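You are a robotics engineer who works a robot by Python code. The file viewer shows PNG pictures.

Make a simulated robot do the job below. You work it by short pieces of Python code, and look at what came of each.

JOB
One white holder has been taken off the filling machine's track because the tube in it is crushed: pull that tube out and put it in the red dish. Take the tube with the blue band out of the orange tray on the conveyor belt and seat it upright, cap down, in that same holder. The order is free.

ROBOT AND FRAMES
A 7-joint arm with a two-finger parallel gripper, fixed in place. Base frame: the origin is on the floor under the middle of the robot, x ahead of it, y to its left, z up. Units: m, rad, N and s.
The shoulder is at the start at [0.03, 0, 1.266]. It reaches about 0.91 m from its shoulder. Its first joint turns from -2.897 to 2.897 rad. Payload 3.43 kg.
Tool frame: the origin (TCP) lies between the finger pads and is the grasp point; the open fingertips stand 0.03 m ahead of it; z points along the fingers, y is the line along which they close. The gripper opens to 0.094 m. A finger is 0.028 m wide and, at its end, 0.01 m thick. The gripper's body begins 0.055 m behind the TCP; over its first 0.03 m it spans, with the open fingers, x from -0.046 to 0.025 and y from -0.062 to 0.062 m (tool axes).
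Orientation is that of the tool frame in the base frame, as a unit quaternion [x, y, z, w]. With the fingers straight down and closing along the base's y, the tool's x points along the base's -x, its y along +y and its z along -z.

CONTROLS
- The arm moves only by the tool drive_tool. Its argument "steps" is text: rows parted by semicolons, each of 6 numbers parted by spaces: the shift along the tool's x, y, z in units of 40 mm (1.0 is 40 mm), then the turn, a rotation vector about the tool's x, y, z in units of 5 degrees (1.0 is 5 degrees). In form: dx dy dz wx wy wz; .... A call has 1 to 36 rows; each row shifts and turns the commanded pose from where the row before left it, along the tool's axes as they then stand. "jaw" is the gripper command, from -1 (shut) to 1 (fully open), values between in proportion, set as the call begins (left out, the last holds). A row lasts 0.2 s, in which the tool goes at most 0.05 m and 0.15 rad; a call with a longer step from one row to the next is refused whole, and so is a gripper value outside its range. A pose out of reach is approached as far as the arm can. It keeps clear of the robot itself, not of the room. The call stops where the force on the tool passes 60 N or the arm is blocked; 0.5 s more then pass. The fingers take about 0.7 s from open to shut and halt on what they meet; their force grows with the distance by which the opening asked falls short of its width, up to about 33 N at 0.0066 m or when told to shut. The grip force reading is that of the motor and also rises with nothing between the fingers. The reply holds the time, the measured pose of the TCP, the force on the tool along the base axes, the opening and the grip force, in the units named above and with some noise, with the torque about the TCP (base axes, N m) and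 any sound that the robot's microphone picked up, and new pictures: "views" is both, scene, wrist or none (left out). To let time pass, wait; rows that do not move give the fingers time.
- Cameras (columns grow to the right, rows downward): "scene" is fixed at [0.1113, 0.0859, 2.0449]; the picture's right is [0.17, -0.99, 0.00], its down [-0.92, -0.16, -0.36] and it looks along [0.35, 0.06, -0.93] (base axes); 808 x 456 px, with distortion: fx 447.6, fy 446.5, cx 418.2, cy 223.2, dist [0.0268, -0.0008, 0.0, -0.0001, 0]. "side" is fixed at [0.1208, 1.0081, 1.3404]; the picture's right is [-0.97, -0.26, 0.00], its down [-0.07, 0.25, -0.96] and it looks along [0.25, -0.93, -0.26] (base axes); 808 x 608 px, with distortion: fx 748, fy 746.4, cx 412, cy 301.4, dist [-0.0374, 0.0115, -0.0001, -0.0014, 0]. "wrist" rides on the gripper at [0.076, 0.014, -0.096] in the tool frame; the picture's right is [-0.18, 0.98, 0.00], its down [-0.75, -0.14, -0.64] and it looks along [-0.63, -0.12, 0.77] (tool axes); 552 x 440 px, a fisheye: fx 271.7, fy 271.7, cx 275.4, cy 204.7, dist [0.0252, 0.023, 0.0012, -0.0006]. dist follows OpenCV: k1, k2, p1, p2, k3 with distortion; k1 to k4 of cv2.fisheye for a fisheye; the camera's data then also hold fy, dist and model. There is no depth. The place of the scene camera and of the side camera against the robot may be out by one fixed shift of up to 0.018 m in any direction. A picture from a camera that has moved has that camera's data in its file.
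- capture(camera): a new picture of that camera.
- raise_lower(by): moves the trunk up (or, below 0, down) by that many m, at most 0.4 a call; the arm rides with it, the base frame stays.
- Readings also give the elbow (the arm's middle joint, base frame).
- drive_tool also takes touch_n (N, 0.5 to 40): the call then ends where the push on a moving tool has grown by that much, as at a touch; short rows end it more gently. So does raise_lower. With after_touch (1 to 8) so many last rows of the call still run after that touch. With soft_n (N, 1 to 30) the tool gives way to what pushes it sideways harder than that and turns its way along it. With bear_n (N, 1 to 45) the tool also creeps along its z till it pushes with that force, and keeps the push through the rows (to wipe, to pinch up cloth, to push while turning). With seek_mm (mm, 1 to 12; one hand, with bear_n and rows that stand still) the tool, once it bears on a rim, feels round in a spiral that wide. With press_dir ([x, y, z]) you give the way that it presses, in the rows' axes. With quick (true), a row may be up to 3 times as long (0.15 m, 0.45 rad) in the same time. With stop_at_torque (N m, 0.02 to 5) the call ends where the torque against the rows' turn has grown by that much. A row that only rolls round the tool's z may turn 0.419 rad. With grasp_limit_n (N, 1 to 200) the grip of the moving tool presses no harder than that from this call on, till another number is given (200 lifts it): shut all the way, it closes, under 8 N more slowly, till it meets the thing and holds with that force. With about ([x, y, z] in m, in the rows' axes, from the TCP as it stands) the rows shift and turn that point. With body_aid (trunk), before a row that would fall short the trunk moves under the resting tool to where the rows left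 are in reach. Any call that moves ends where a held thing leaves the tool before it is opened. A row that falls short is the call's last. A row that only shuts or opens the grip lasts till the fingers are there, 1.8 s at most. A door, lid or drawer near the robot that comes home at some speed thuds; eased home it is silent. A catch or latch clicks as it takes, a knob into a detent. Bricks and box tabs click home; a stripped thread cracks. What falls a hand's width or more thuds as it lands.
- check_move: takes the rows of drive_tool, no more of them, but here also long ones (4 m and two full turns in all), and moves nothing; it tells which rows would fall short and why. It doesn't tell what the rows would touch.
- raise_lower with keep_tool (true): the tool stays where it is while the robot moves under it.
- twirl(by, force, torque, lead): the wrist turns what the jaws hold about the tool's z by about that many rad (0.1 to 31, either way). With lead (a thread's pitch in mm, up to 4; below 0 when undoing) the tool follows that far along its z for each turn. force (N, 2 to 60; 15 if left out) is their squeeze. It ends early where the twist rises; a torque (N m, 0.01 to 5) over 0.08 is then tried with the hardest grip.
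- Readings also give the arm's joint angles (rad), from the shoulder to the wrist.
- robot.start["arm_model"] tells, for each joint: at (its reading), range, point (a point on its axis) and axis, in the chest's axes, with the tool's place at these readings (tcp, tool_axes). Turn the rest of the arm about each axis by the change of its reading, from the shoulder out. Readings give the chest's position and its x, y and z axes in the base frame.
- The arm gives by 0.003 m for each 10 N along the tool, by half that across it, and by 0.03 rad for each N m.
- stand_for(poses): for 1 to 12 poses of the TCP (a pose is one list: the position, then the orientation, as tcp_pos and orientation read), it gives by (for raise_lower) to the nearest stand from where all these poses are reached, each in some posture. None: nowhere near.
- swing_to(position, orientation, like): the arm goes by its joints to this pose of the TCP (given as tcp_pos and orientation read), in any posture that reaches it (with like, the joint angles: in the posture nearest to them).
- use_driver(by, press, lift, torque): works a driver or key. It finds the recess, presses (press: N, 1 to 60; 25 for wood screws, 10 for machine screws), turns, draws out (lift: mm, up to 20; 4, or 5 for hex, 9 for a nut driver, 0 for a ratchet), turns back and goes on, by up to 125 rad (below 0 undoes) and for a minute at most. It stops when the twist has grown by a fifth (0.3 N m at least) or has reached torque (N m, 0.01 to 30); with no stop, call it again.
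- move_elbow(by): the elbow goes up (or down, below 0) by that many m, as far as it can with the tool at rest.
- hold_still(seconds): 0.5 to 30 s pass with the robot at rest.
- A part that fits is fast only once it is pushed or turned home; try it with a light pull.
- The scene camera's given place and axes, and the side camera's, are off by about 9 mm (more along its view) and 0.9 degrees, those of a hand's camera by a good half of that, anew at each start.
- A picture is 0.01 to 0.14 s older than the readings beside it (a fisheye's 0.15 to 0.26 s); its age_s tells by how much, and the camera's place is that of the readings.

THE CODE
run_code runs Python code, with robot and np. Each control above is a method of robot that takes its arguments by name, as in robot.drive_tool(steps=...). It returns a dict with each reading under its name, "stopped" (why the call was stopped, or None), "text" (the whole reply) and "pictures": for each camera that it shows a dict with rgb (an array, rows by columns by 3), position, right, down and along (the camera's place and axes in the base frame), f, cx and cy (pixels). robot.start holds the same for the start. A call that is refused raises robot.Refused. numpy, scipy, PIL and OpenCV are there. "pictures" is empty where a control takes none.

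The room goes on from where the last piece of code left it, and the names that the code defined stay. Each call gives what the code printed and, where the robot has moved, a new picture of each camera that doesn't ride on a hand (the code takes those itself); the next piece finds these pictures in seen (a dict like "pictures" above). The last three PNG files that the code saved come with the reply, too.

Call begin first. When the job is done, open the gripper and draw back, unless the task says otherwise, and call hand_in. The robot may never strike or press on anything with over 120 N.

Request:
begin()

```text
The code runs in /workdir/runs/start0.
t: 0.0
tcp_pos: [0.3283, 0.1859, 1.2475]
orientation: [0.0, 1.0, 0.0, 0.001]
contact_force: [-0.6, 0.2, -0.3]
moment: [0.0, -0.01, 0.0]
width: 0.0941
grip_force: 0.1
joint angles: [-0.597, 0.065, -0.04, 2.155, 0.002, 0.922, 0.555]
elbow: [0.081, 0.0348, 1.6292]
trunk travel left (down, up): [-0.275, 0.315]
chest position: [-0.0002, -0.0001, 1.2655]
chest axes: [[1.0, 0.0, -0.0001], [0.0, 1.0, -0.0001], [0.0001, 0.0001, 1.0]]
at 0 s; pictures: scene, side
```

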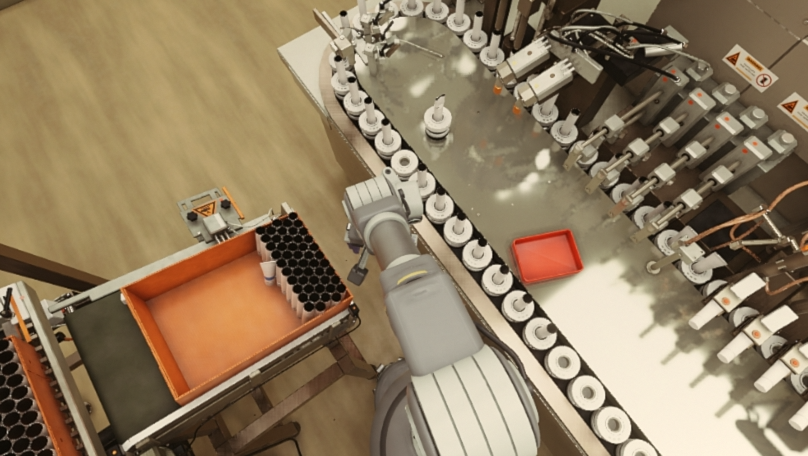

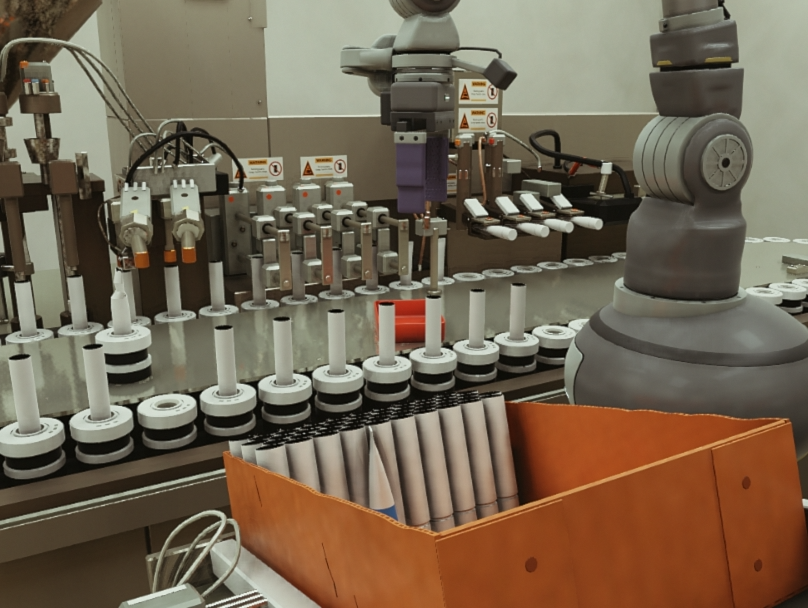

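```python
from PIL import Image
import cv2, json
print(robot.start.keys())
print(robot.start['arm_model'])
for k,v in robot.start['pictures'].items():
    print(k,{a:b for a,b in v.items() if a!='rgb'})
def crop(p,x0,y0,x1,y1,s,name):
    im=Image.fromarray(p['rgb'] if isinstance(p,dict) else p).crop((x0,y0,x1,y1))
    im=im.resize((int(im.width*s),int(im.height*s)),Image.BICUBIC); im.save(name)
P=robot.start['pictures']
crop(P['scene'],200,60,500,340,4,'a.png')
crop(P['side'],50,240,550,560,3,'b.png')
w=robot.capture(camera='wrist')
print(w.keys())
crop(w['pictures']['wrist'],0,0,552,440,2,'c.png')
print({a:b for a,b in w['pictures']['wrist'].items() if a!='rgb'})
```

```text
dict_keys(['stopped', 'text', 't', 'tcp_pos', 'orientation', 'contact_force', 'moment', 'width', 'grip_force', 'joint angles', 'elbow', 'trunk travel left (down, up)', 'chest position', 'chest axes', 'pictures', 'arm_model'])
{'at': [-0.59673, 0.06458, -0.03962, 2.15531, 0.00262, 0.92153, 0.55536], 'range': [[-2.86234, 2.86234], [-1.46608, 2.05949], [-2.56563, 2.56563], [0.03491, 2.56563], [-2.86234, 2.86234], [-2.00713, 2.00713], [-3.00197, 3.00197]], 'point': [[0.0299, -0.0001, -0.1654], [0.0298, -0.0001, 0.0002], [0.0356, 0.0039, 0.1092], [0.081, 0.0329, 0.3611], [0.173, 0.0901, 0.326], [0.3277, 0.186, 0.1879], [0.3277, 0.186, 0.1179]], 'axis': [[0.0001, 0.0001, -1.0], [-0.5619, 0.8272, 0.0], [0.0533, 0.0362, 0.9979], [-0.5287, 0.8488, -0.0026], [0.6771, 0.4199, -0.6044], [-0.5273, 0.8497, -0.0005], [0.0005, -0.0003, -1.0]], 'slides': [False, False, False, False, False, False, False], 'tcp': [0.3278, 0.186, -0.0171], 'tool_axes': [[-1.0, 0.0, -0.0005], [0.0, 1.0, -0.0003], [0.0005, -0.0003, -1.0]]}
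scene {'position': array([0.1113, 0.0859, 2.0449]), 'right': array([ 0.1665, -0.986 ,  0.    ]), 'down': array([-0.9214, -0.1556, -0.3562]), 'along': array([ 0.3512,  0.0593, -0.9344]), 'f': 447.6, 'cx': 418.2, 'cy': 223.2, 'fy': 446.5, 'dist': array([ 0.0268, -0.0008,  0.    , -0.0001,  0.    ]), 'model': 'radial', 'age_s': 0.101}
wrist {'position': array([0.2517, 0.2002, 1.3438]), 'right': array([1.831e-01, 9.831e-01, 5.000e-04]), 'down': array([ 0.7537, -0.1407,  0.642 ]), 'along': array([ 0.6312, -0.1172, -0.7667]), 'f': 271.7, 'cx': 275.4, 'cy': 204.7, 'fy': 271.7, 'dist': array([ 0.0252,  0.023 ,  0.0012, -0.0006]), 'model': 'fisheye', 'age_s': 0.228}
side {'position': array([0.1208, 1.0081, 1.3404]), 'right': array([-0.966 , -0.2586,  0.    ]), 'down': array([-0.0679,  0.2536, -0.9649]), 'along': array([ 0.2495, -0.9321, -0.2625]), 'f': 748.0, 'cx': 412.0, 'cy': 301.4, 'fy': 746.4, 'dist': array([-0.0374,  0.0115, -0.0001, -0.0014,  0.    ]), 'model': 'radial', 'age_s': 0.102}
dict_keys(['stopped', 'text', 'taken', 'pictures'])
{'position': array([0.2517, 0.2002, 1.3438]), 'right': array([1.831e-01, 9.831e-01, 5.000e-04]), 'down': array([ 0.7537, -0.1407,  0.642 ]), 'along': array([ 0.6312, -0.1172, -0.7667]), 'f': 271.7, 'cx': 275.4, 'cy': 204.7, 'fy': 271.7, 'dist': array([ 0.0252,  0.023 ,  0.0012, -0.0006]), 'model': 'fisheye', 'age_s': 0.228}
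at 0 s; pictures: a.png, b.png, c.png
```

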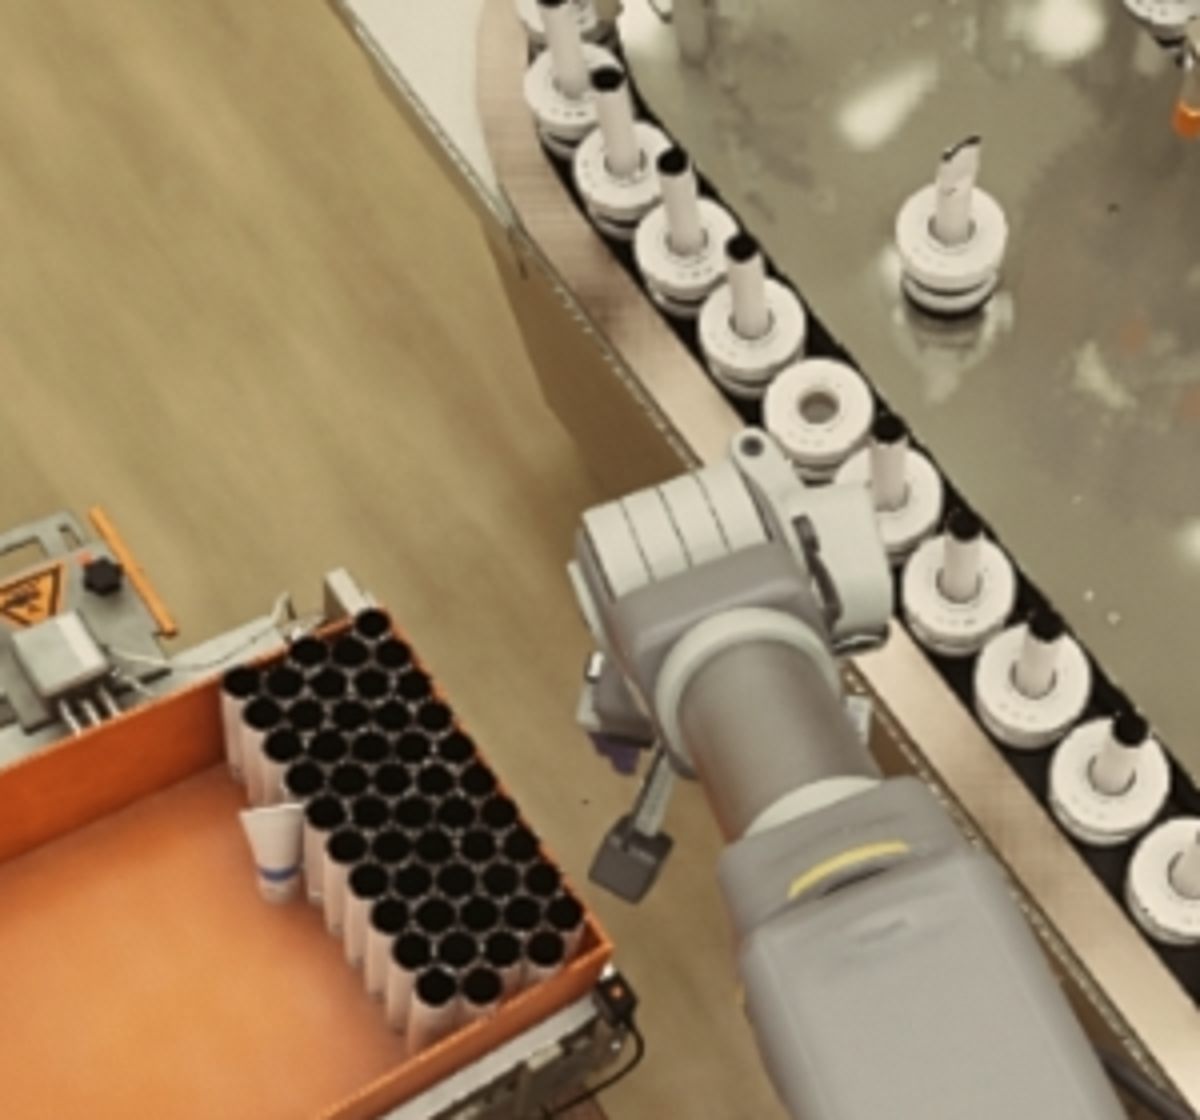

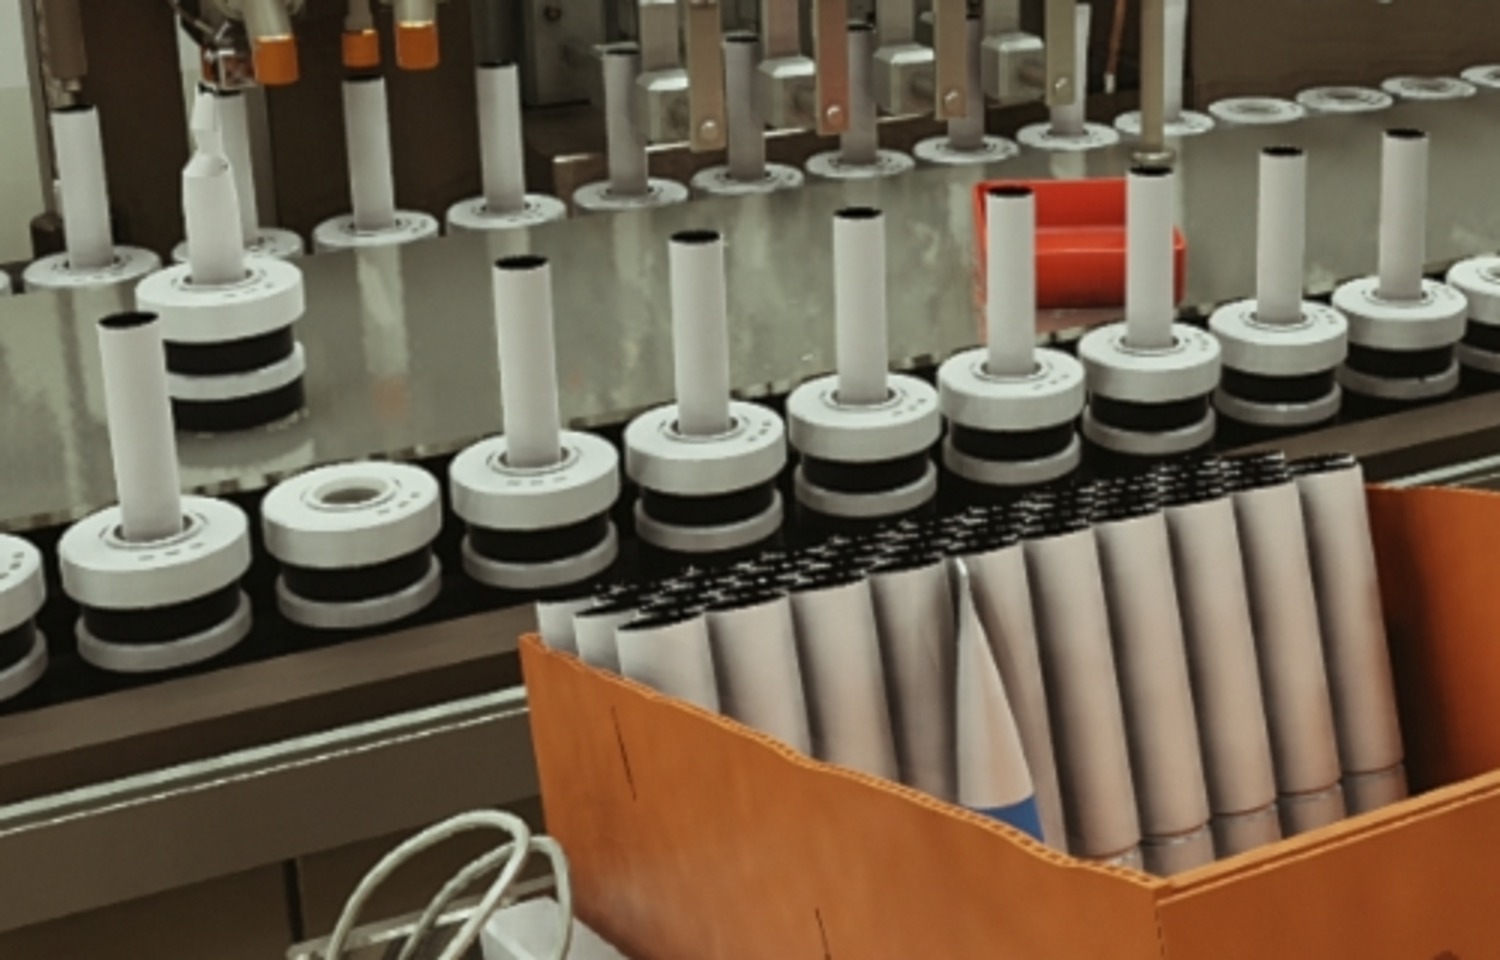

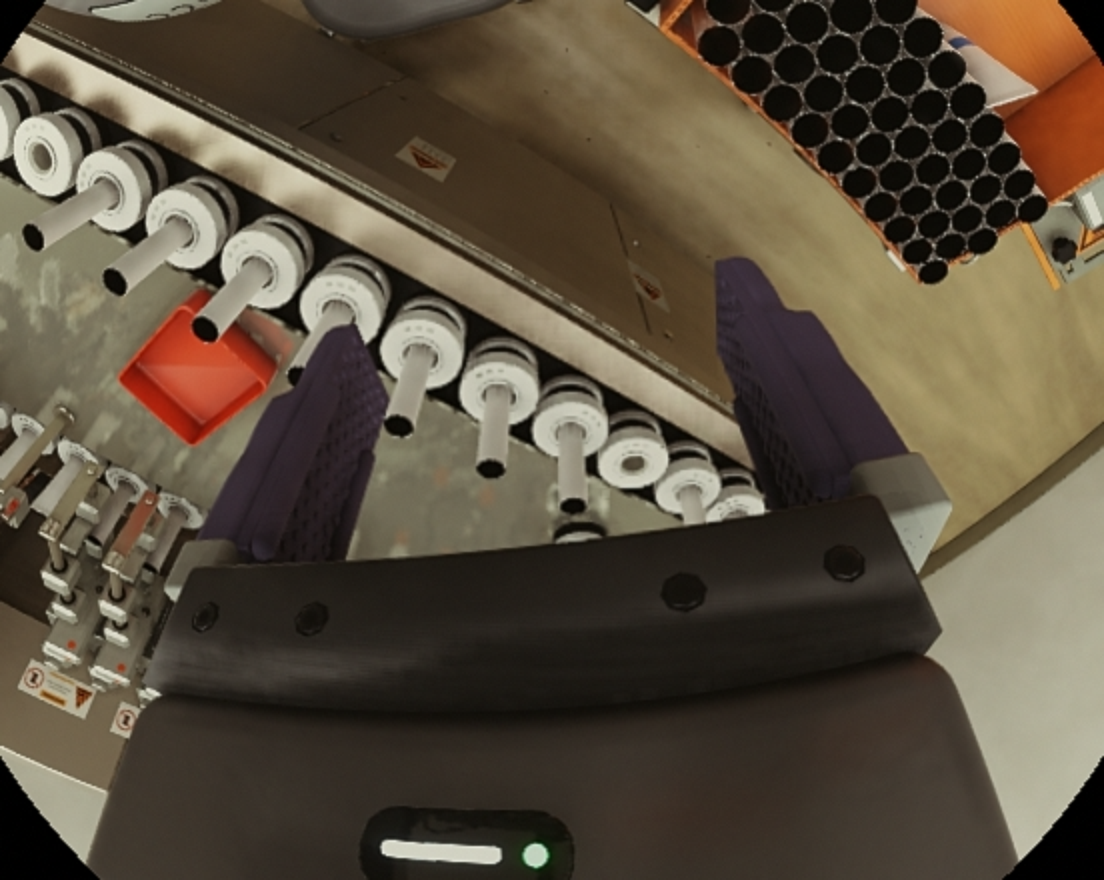

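```python
from scipy.spatial.transform import Rotation as Rot
def Kof(p): return np.array([[p['f'],0,p['cx']],[0,p.get('fy',p['f']),p['cy']],[0,0,1.]])
def Rof(p):
    M=np.array([p['right'],p['down'],p['along']],float)
    U,_,Vt=np.linalg.svd(M); return U@Vt
def ray(p,u,v):
    pt=np.array([[[u,v]]],float)
    if p['model']=='fisheye': n=cv2.fisheye.undistortPoints(pt,Kof(p),np.array(p['dist'],float))[0,0]
    else: n=cv2.undistortPoints(pt,Kof(p),np.array(p['dist'],float))[0,0]
    d=Rof(p).T@np.array([n[0],n[1],1.]); return np.array(p['position'],float),d/np.linalg.norm(d)
def proj(p,X):
    X=np.atleast_2d(np.array(X,float)); c=(X-p['position'])@Rof(p).T
    if p['model']=='fisheye': o,_=cv2.fisheye.projectPoints(c.reshape(-1,1,3),np.zeros(3),np.zeros(3),Kof(p),np.array(p['dist'],float))
    else: o,_=cv2.projectPoints(c.reshape(-1,1,3),np.zeros(3),np.zeros(3),Kof(p),np.array(p['dist'],float))
    return o.reshape(-1,2)
def tri(*obs):
    A=np.zeros((3,3));b=np.zeros(3);rs=[]
    for p,u,v in obs:
        o,d=ray(p,u,v);M=np.eye(3)-np.outer(d,d);A+=M;b+=M@o;rs.append((o,M))
    X=np.linalg.solve(A,b)
    return X.round(4),[round(float(np.linalg.norm(M@(X-o))),4) for o,M in rs]
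def onz(p,u,v,z):
    o,d=ray(p,u,v); return (o+d*(z-o[2])/d[2]).round(4)
S,D=P['scene'],P['side'];W0=w['pictures']['wrist']
def sc(x,y): return (S,200+x/4-.375,60+y/4-.375)
def sd(x,y): return (D,50+x/3-.33,240+y/3-.33)
def wr(x,y): return (W0,x/2-.25,y/2-.25)
print('holder top',tri(sc(952,228),sd(218,279)))
print('crushed top',tri(sc(962,147),sd(205,90)))
print('empty holder',tri(sc(818,405),sd(352,490)),tri(sc(818,405),sd(352,490),wr(633,462)))
print('tube top',tri(sc(888,428),sd(523,262)),tri(sc(888,428),sd(523,262),wr(573,505)))
print('tube top',tri(sc(962,522),sd(695,237),wr(490,467)))
print('tube top',tri(sc(1043,623),sd(858,213),wr(399,426)))
print('blue top',tri(sc(271,808),sd(962,565)))
print('blue band',tri(sc(280,872),sd(1000,815)))
print('tray corner',tri(sc(610,950),sd(1500,490)))
print('pack',tri(sc(241,683),sd(660,620)),tri(sc(435,985),sd(1325,462)), tri(sc(370,620),sd(560,600),wr(932,272)))
crop(S,490,210,610,300,8,'a.png')
crop(S,100,190,370,420,4,'b.png')
crop(D,80,250,180,400,7,'c.png')
```

```text
holder top (array([0.789 , 0.1448, 1.0269]), [0.0133, 0.0133])
crushed top (array([0.7866, 0.1417, 1.1182]), [0.0127, 0.0127])
empty holder (array([0.6777, 0.2177, 0.9612]), [0.0139, 0.0139]) (array([0.6758, 0.2144, 0.9533]), [0.0204, 0.0085, 0.0132])
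tube top (array([0.6192, 0.1606, 1.0535]), [0.0142, 0.0142]) (array([0.618 , 0.1568, 1.047 ]), [0.0195, 0.0096, 0.0109])
tube top (array([0.5598, 0.1008, 1.0476]), [0.0214, 0.009, 0.0128])
tube top (array([0.5012, 0.0447, 1.0495]), [0.0211, 0.0096, 0.0117])
blue top (array([0.3159, 0.4609, 1.0761]), [0.0125, 0.0125])
blue band (array([0.2981, 0.4735, 1.0055]), [0.0089, 0.0089])
tray corner (array([0.2276, 0.2653, 1.0409]), [0.059, 0.059])
pack (array([0.3882, 0.501 , 1.0691]), [0.0114, 0.0114]) (array([0.2335, 0.3489, 1.0709]), [0.0144, 0.0144]) (array([0.4432, 0.4473, 1.0378]), [0.0175, 0.0056, 0.013])
at 0 s; pictures: a.png, b.png, c.png
```

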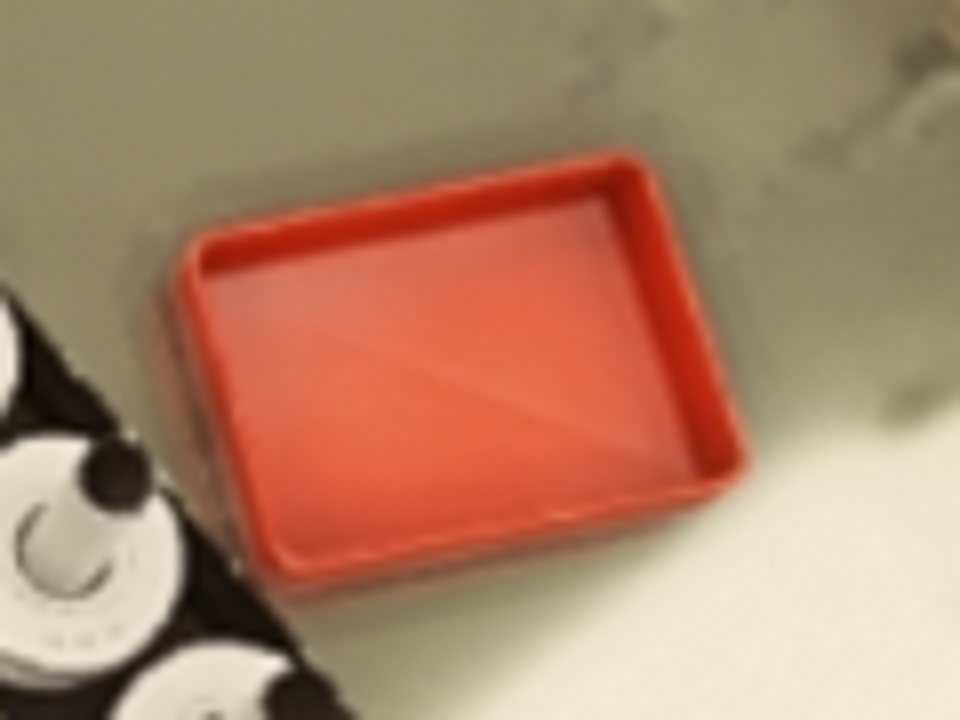

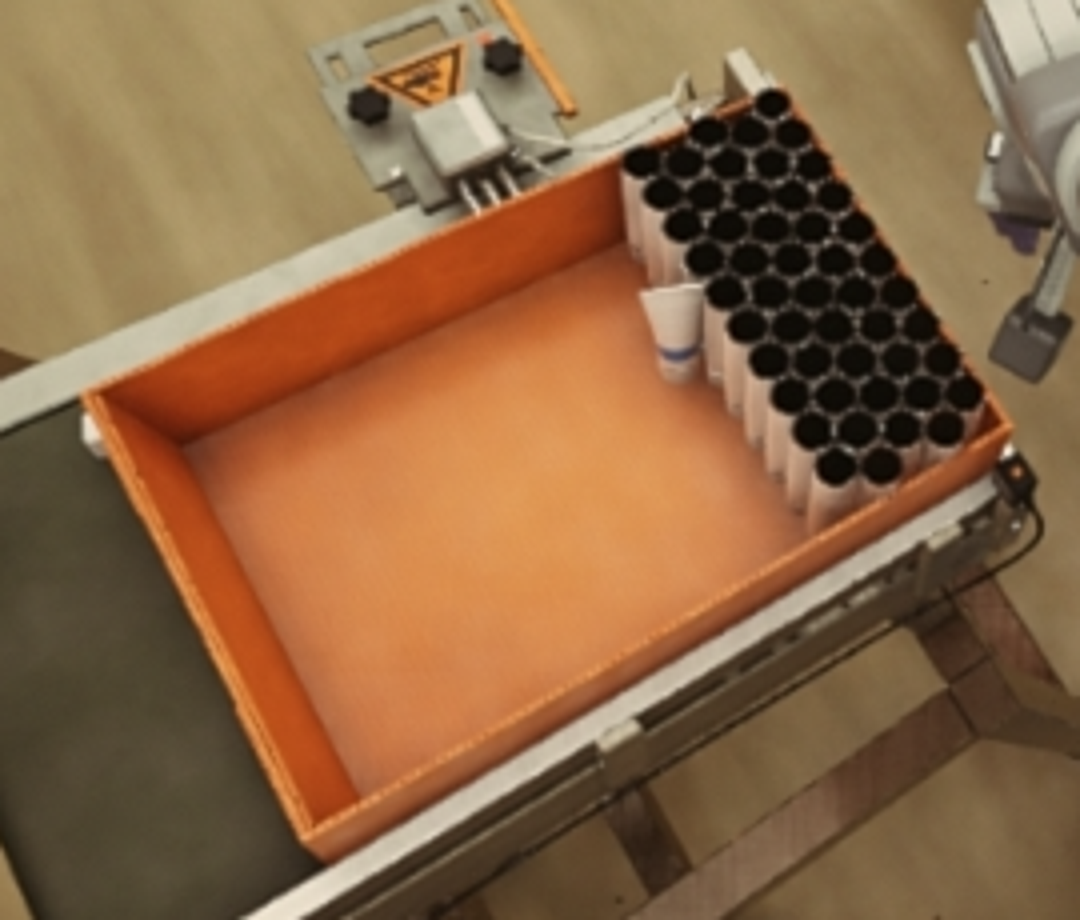

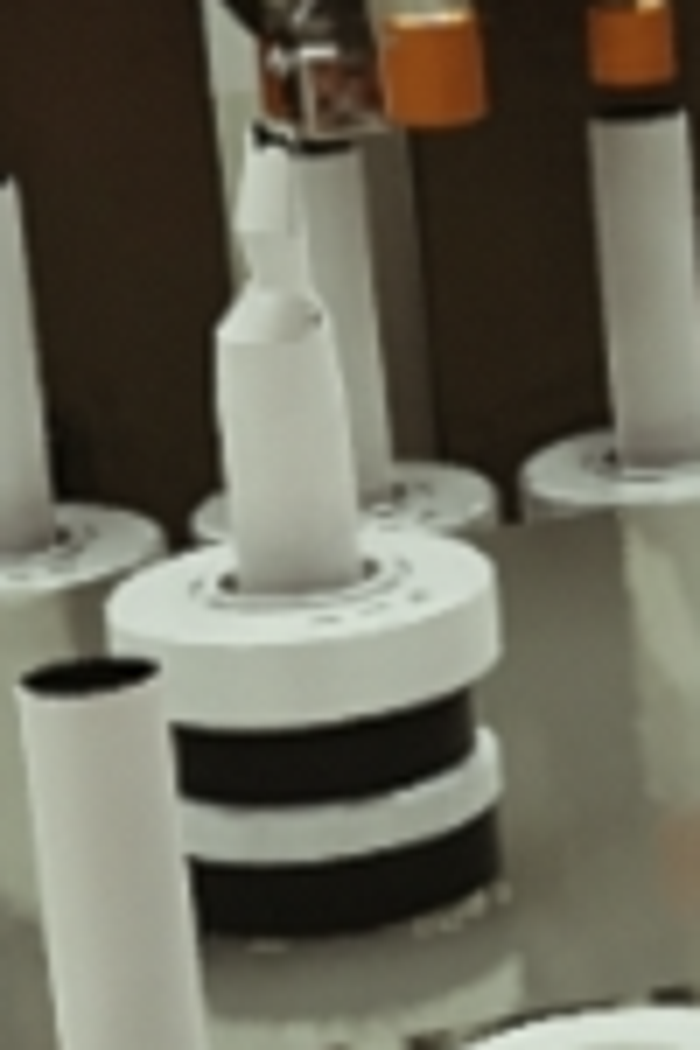

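```python
last=robot.start
def pose(r=None):
    r=r or last
    return np.array(r['tcp_pos'],float),Rot.from_quat(r['orientation'])
def rows_to(p0,R0,p1,R1,step=0.025,astep=0.08,n=None):
    p1=np.array(p1,float)
    rv=(R0.inv()*R1).as_rotvec()
    if n is None: n=max(1,int(np.ceil(np.linalg.norm(p1-p0)/step)),int(np.ceil(np.linalg.norm(rv)/astep)))
    rows=[];Rc=R0
    for i in range(n):
        d=Rc.inv().apply((p1-p0)/n)/0.04; a=np.degrees(rv/n)/5
        rows.append(' '.join('%.5f'%x for x in list(d)+list(a)))
        Rc=Rc*Rot.from_rotvec(rv/n)
    return rows
Z='0 0 0 0 0 0'
def show(r):
    print('t',r.get('t'),'pos',r['tcp_pos'],'q',r['orientation'],'F',r['contact_force'],'M',r['moment'],'w',r['width'],'g',r['grip_force'],'stop',r['stopped'])
def drive(rows,**k):
    global last
    last=robot.drive_tool(steps='; '.join(rows),**k); show(last); 
    for l in last['text'].split('\n'):
        if 'sound' in l or 'heard' in l: print(l)
    return last
def goto(p,R=None,step=0.025,astep=0.08,tail=1,**k):
    p0,R0=pose()
    rows=rows_to(p0,R0,p,R if R is not None else R0,step,astep)
    while len(rows)>36-tail:
        r=drive(rows[:30],**k); rows=rows[30:]
        if r['stopped']: return r
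    return drive(rows+[Z]*tail,**k)
def chk(p,R):
    p0,R0=pose(); rows=rows_to(p0,R0,p,R,0.05,0.15)
    return robot.check_move(steps='; '.join(rows))['text']
def down(yaw=0,pitch=0):
    # yaw deg about base z ; pitch>0: fingers lean toward the heading
    return Rot.from_euler('z',yaw,degrees=True)*Rot.from_euler('y',-pitch,degrees=True)*Rot.from_quat([0,1,0,0])
shots={}
def snap(name,s=2,save=True):
    robot.hold_still(seconds=0.5)
    c=robot.capture(camera='wrist')['pictures']['wrist']; shots[name]=c
    if save: crop(c,0,0,552,440,s,name+'.png')
    return c
print(tri((S,498,90),(D,142,262)),tri((S,518,112),(D,189,257)))
print(chk([0.72,0.14,1.25],down(0)))
print(chk([0.785,0.14,1.06],down(0)))
print(robot.stand_for(poses=[[0.785,0.14,1.06,0,1,0,0],[0.785,0.14,1.22,0,1,0,0],[0.53,-0.18,1.05,0,1,0,0]])['text'])
crop(D,320,0,560,240,4,'a.png')
crop(S,300,0,620,200,4,'b.png')
```

```text
(array([0.8459, 0.0018, 1.0965]), [0.0127, 0.0127]) (array([ 0.7925, -0.0533,  1.0947]), [0.0103, 0.0103])
would fall short: row 8 (row 8: the arm is stretched; short by 0.027 m and 0.0 rad; the last pose is in reach with the trunk moved by 0.15 m; with body_aid the robot looks for a place from which the rows are in reach)
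would fall short: row 9, 10 (row 9: the arm is stretched; short by 0.022 m and 0.0 rad; no clear posture reaches the last pose from here; with body_aid the robot looks for a place from which the rows are in reach)
by: None
at 0 s; pictures: scene, side, a.png, b.png
```

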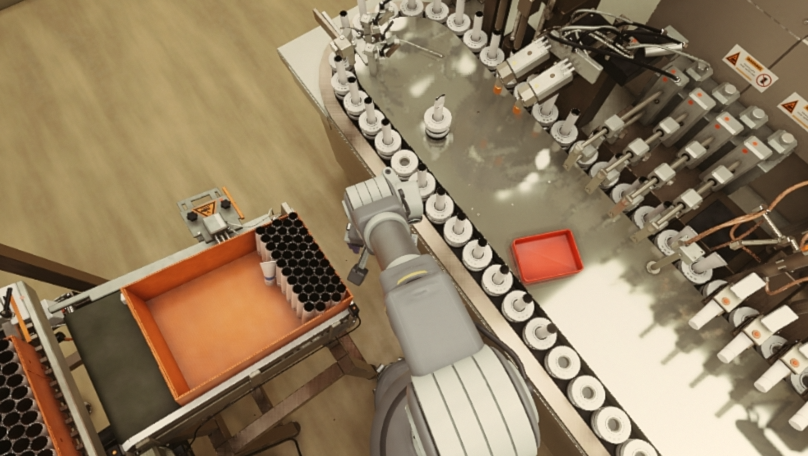

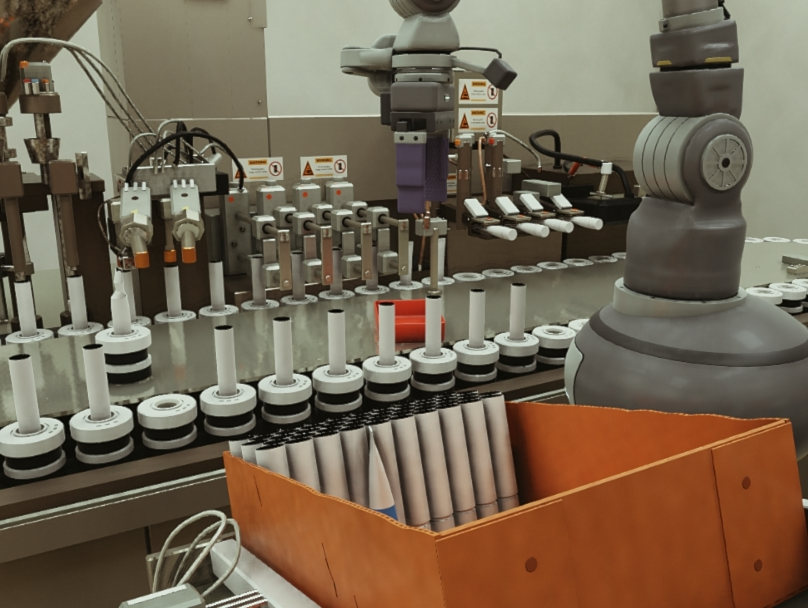

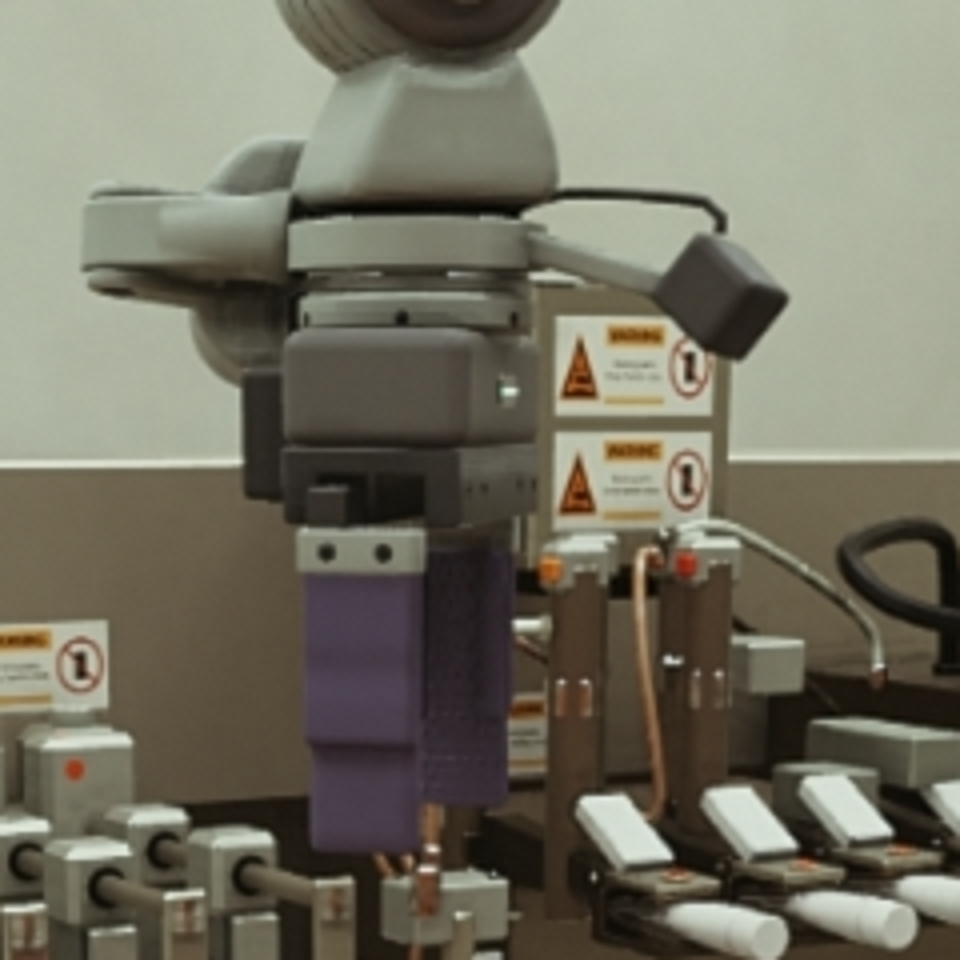

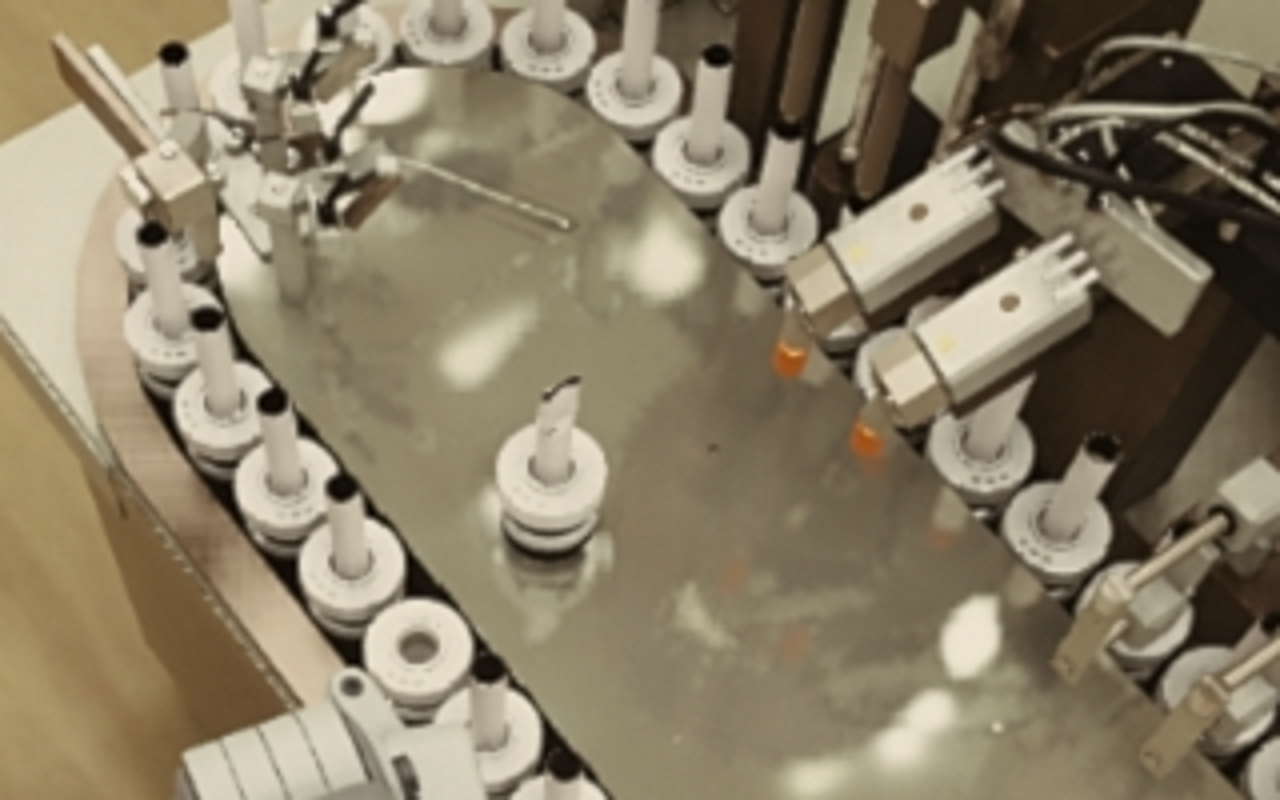

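```python
poses={}
def snap(name,s=2,save=True):
    global last
    last=robot.hold_still(seconds=0.5)
    c=robot.capture(camera='wrist')['pictures']['wrist']; shots[name]=c; poses[name]=pose(last)
    if save: crop(c,0,0,552,440,s,name+'.png')
    return c
fixed={}
def snapfix(name):
    fixed[name]=(robot.capture(camera='scene')['pictures']['scene'],robot.capture(camera='side')['pictures']['side'],pose(last))
snap('w0',save=False); snapfix('w0')
print(chk([0.62,0.12,1.22],down(10,10)))
goto([0.62,0.12,1.22],down(10,10)); snap('w1'); snapfix('w1')
print(chk([0.70,0.125,1.19],down(10,30)))
goto([0.70,0.125,1.19],down(10,30)); snap('w2'); snapfix('w2')
print(last['text'])
```

```text
every row is in reach
t 3.7 pos [0.6219, 0.1199, 1.2196] q [-0.086, 0.993, 0.008, 0.085] F [0.0, -0.2, -0.6] M [-0.03, -0.01, -0.01] w 0.0941 g 0.1 stop None
every row is in reach
t 6.0 pos [0.7, 0.1274, 1.1894] q [-0.085, 0.962, 0.021, 0.257] F [-0.3, -0.1, 0.0] M [0.01, 0.0, 0.01] w 0.0941 g 0.0 stop None
t: 6.5
tcp_pos: [0.7003, 0.1274, 1.1899]
orientation: [-0.085, 0.962, 0.021, 0.257]
contact_force: [-1.6, 0.6, 1.3]
mean force: [0.37, -0.27, -0.04]
moment: [0.0, 0.0, -0.01]
width: 0.0941
grip_force: 0.0
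joint angles: [-0.229, 0.738, -0.063, 1.375, 0.061, 0.506, -0.026]
elbow: [0.2968, 0.0559, 1.5109]
trunk travel left (down, up): [-0.275, 0.315]
chest position: [0.0, -0.0001, 1.2655]
chest axes: [[1.0, 0.0, -0.0003], [0.0, 1.0, -0.0001], [0.0003, 0.0001, 1.0]]
at 6 s; pictures: scene, side, w1.png, w2.png
```

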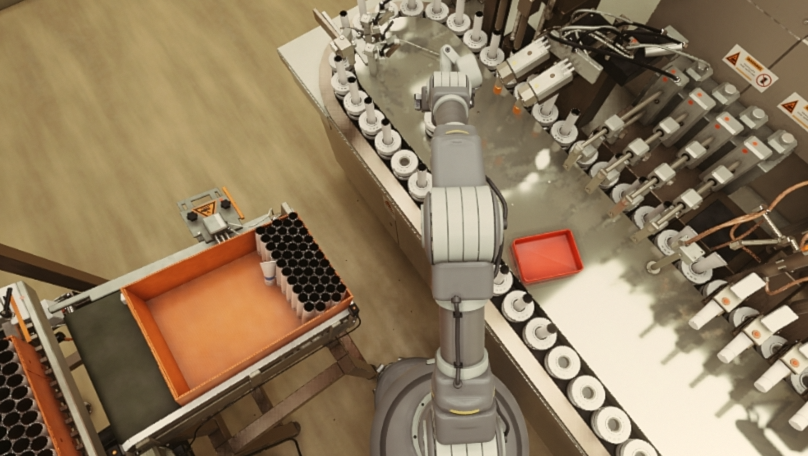

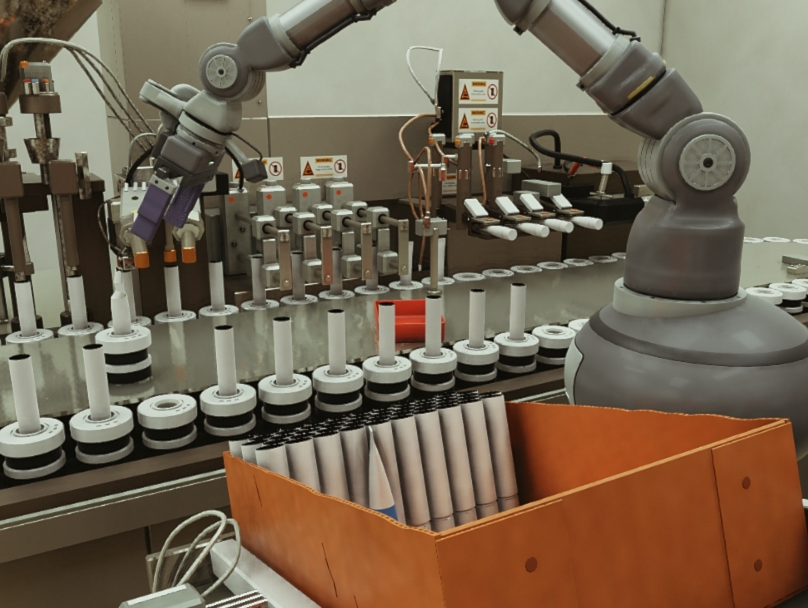

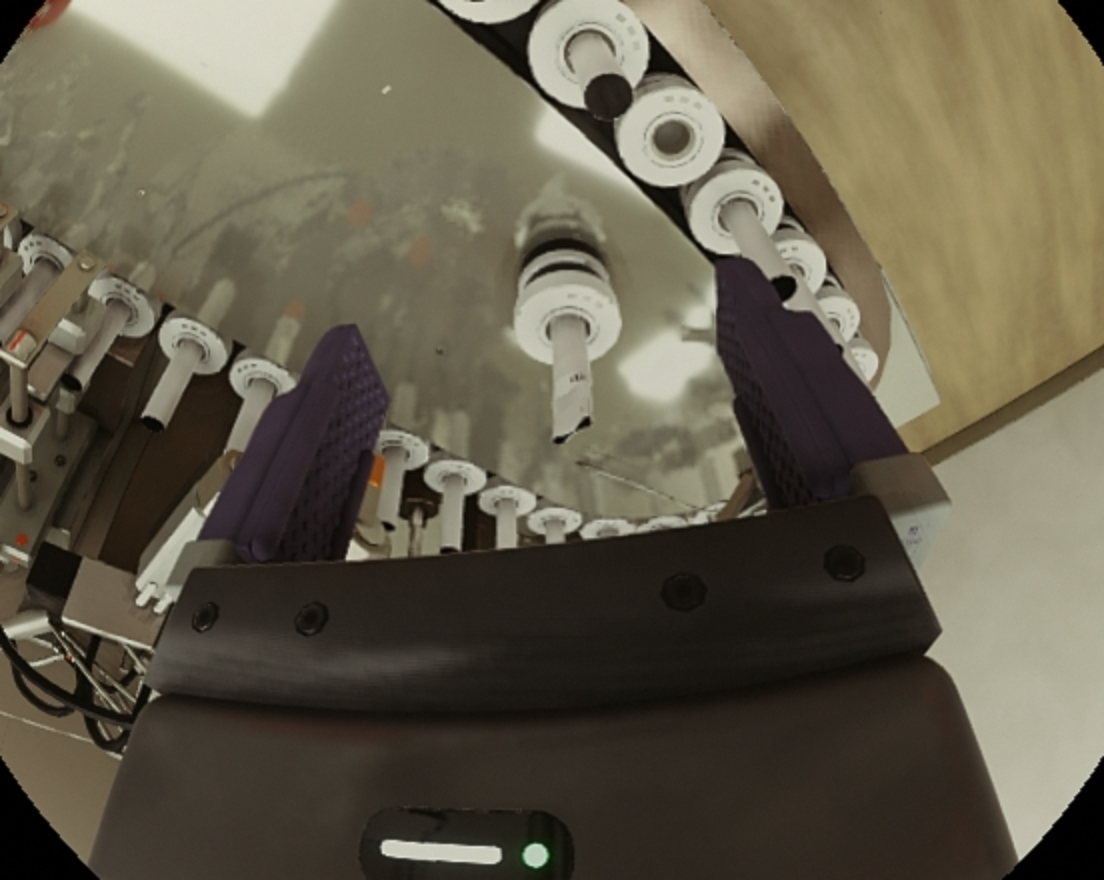

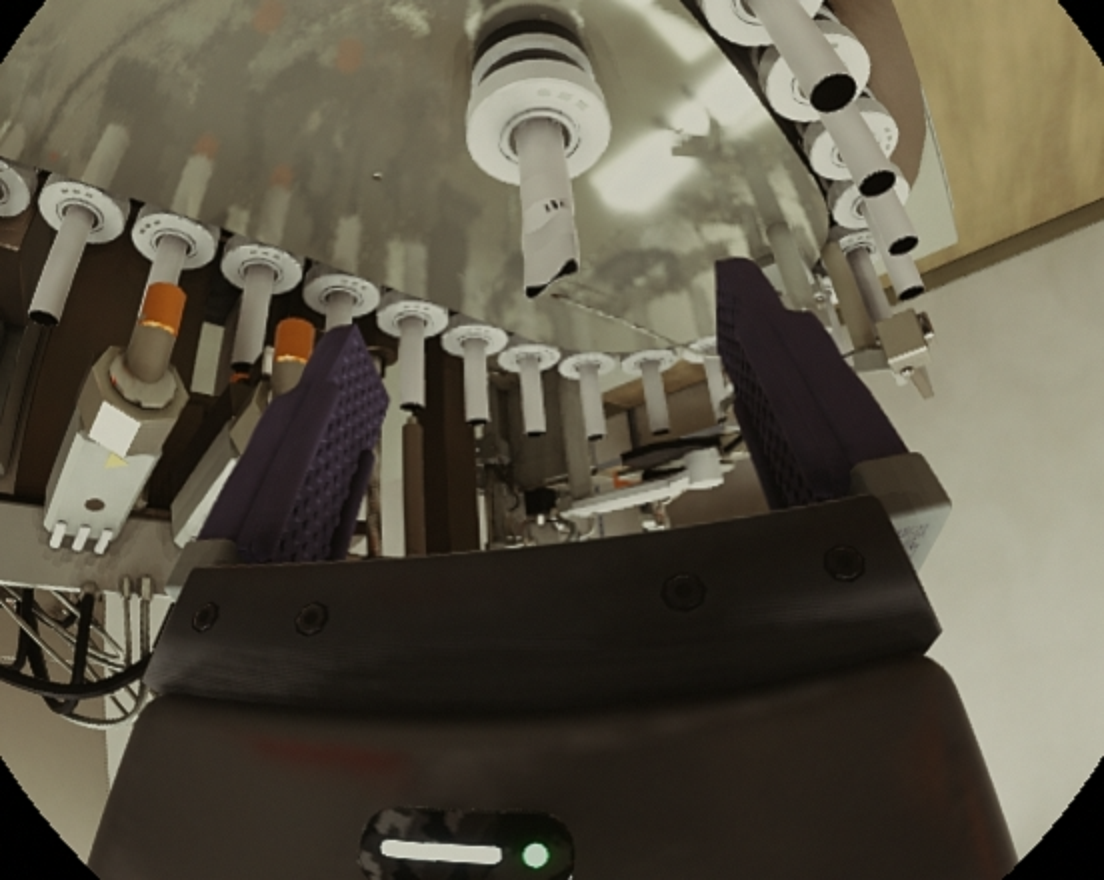

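```python
for nm,p,R in [('w3',[0.70,0.07,1.21],down(45,20)),('w4',[0.66,0.22,1.20],down(-35,20)),('w5',[0.66,0.12,1.15],down(10,20))]:
    c=chk(p,R);print(c)
    if 'every' in c:
        goto(p,R); snap(nm); snapfix(nm)
```

```text
every row is in reach
t 8.5 pos [0.699, 0.0679, 1.2099] q [-0.378, 0.909, 0.068, 0.163] F [-0.3, 0.1, -0.4] M [0.01, -0.01, -0.04] w 0.0941 g 0.0 stop None
every row is in reach
t 13.4 pos [0.658, 0.2214, 1.2001] q [0.298, 0.939, -0.051, 0.167] F [-0.4, -0.2, 0.4] M [0.01, 0.01, 0.0] w 0.0941 g 0.0 stop None
every row is in reach
t 16.3 pos [0.6604, 0.1197, 1.1507] q [-0.087, 0.981, 0.013, 0.171] F [-1.2, -0.2, 0.6] M [-0.01, 0.0, 0.02] w 0.0941 g 0.0 stop None
at 17 s; pictures: scene, side, w3.png, w4.png, w5.png
```

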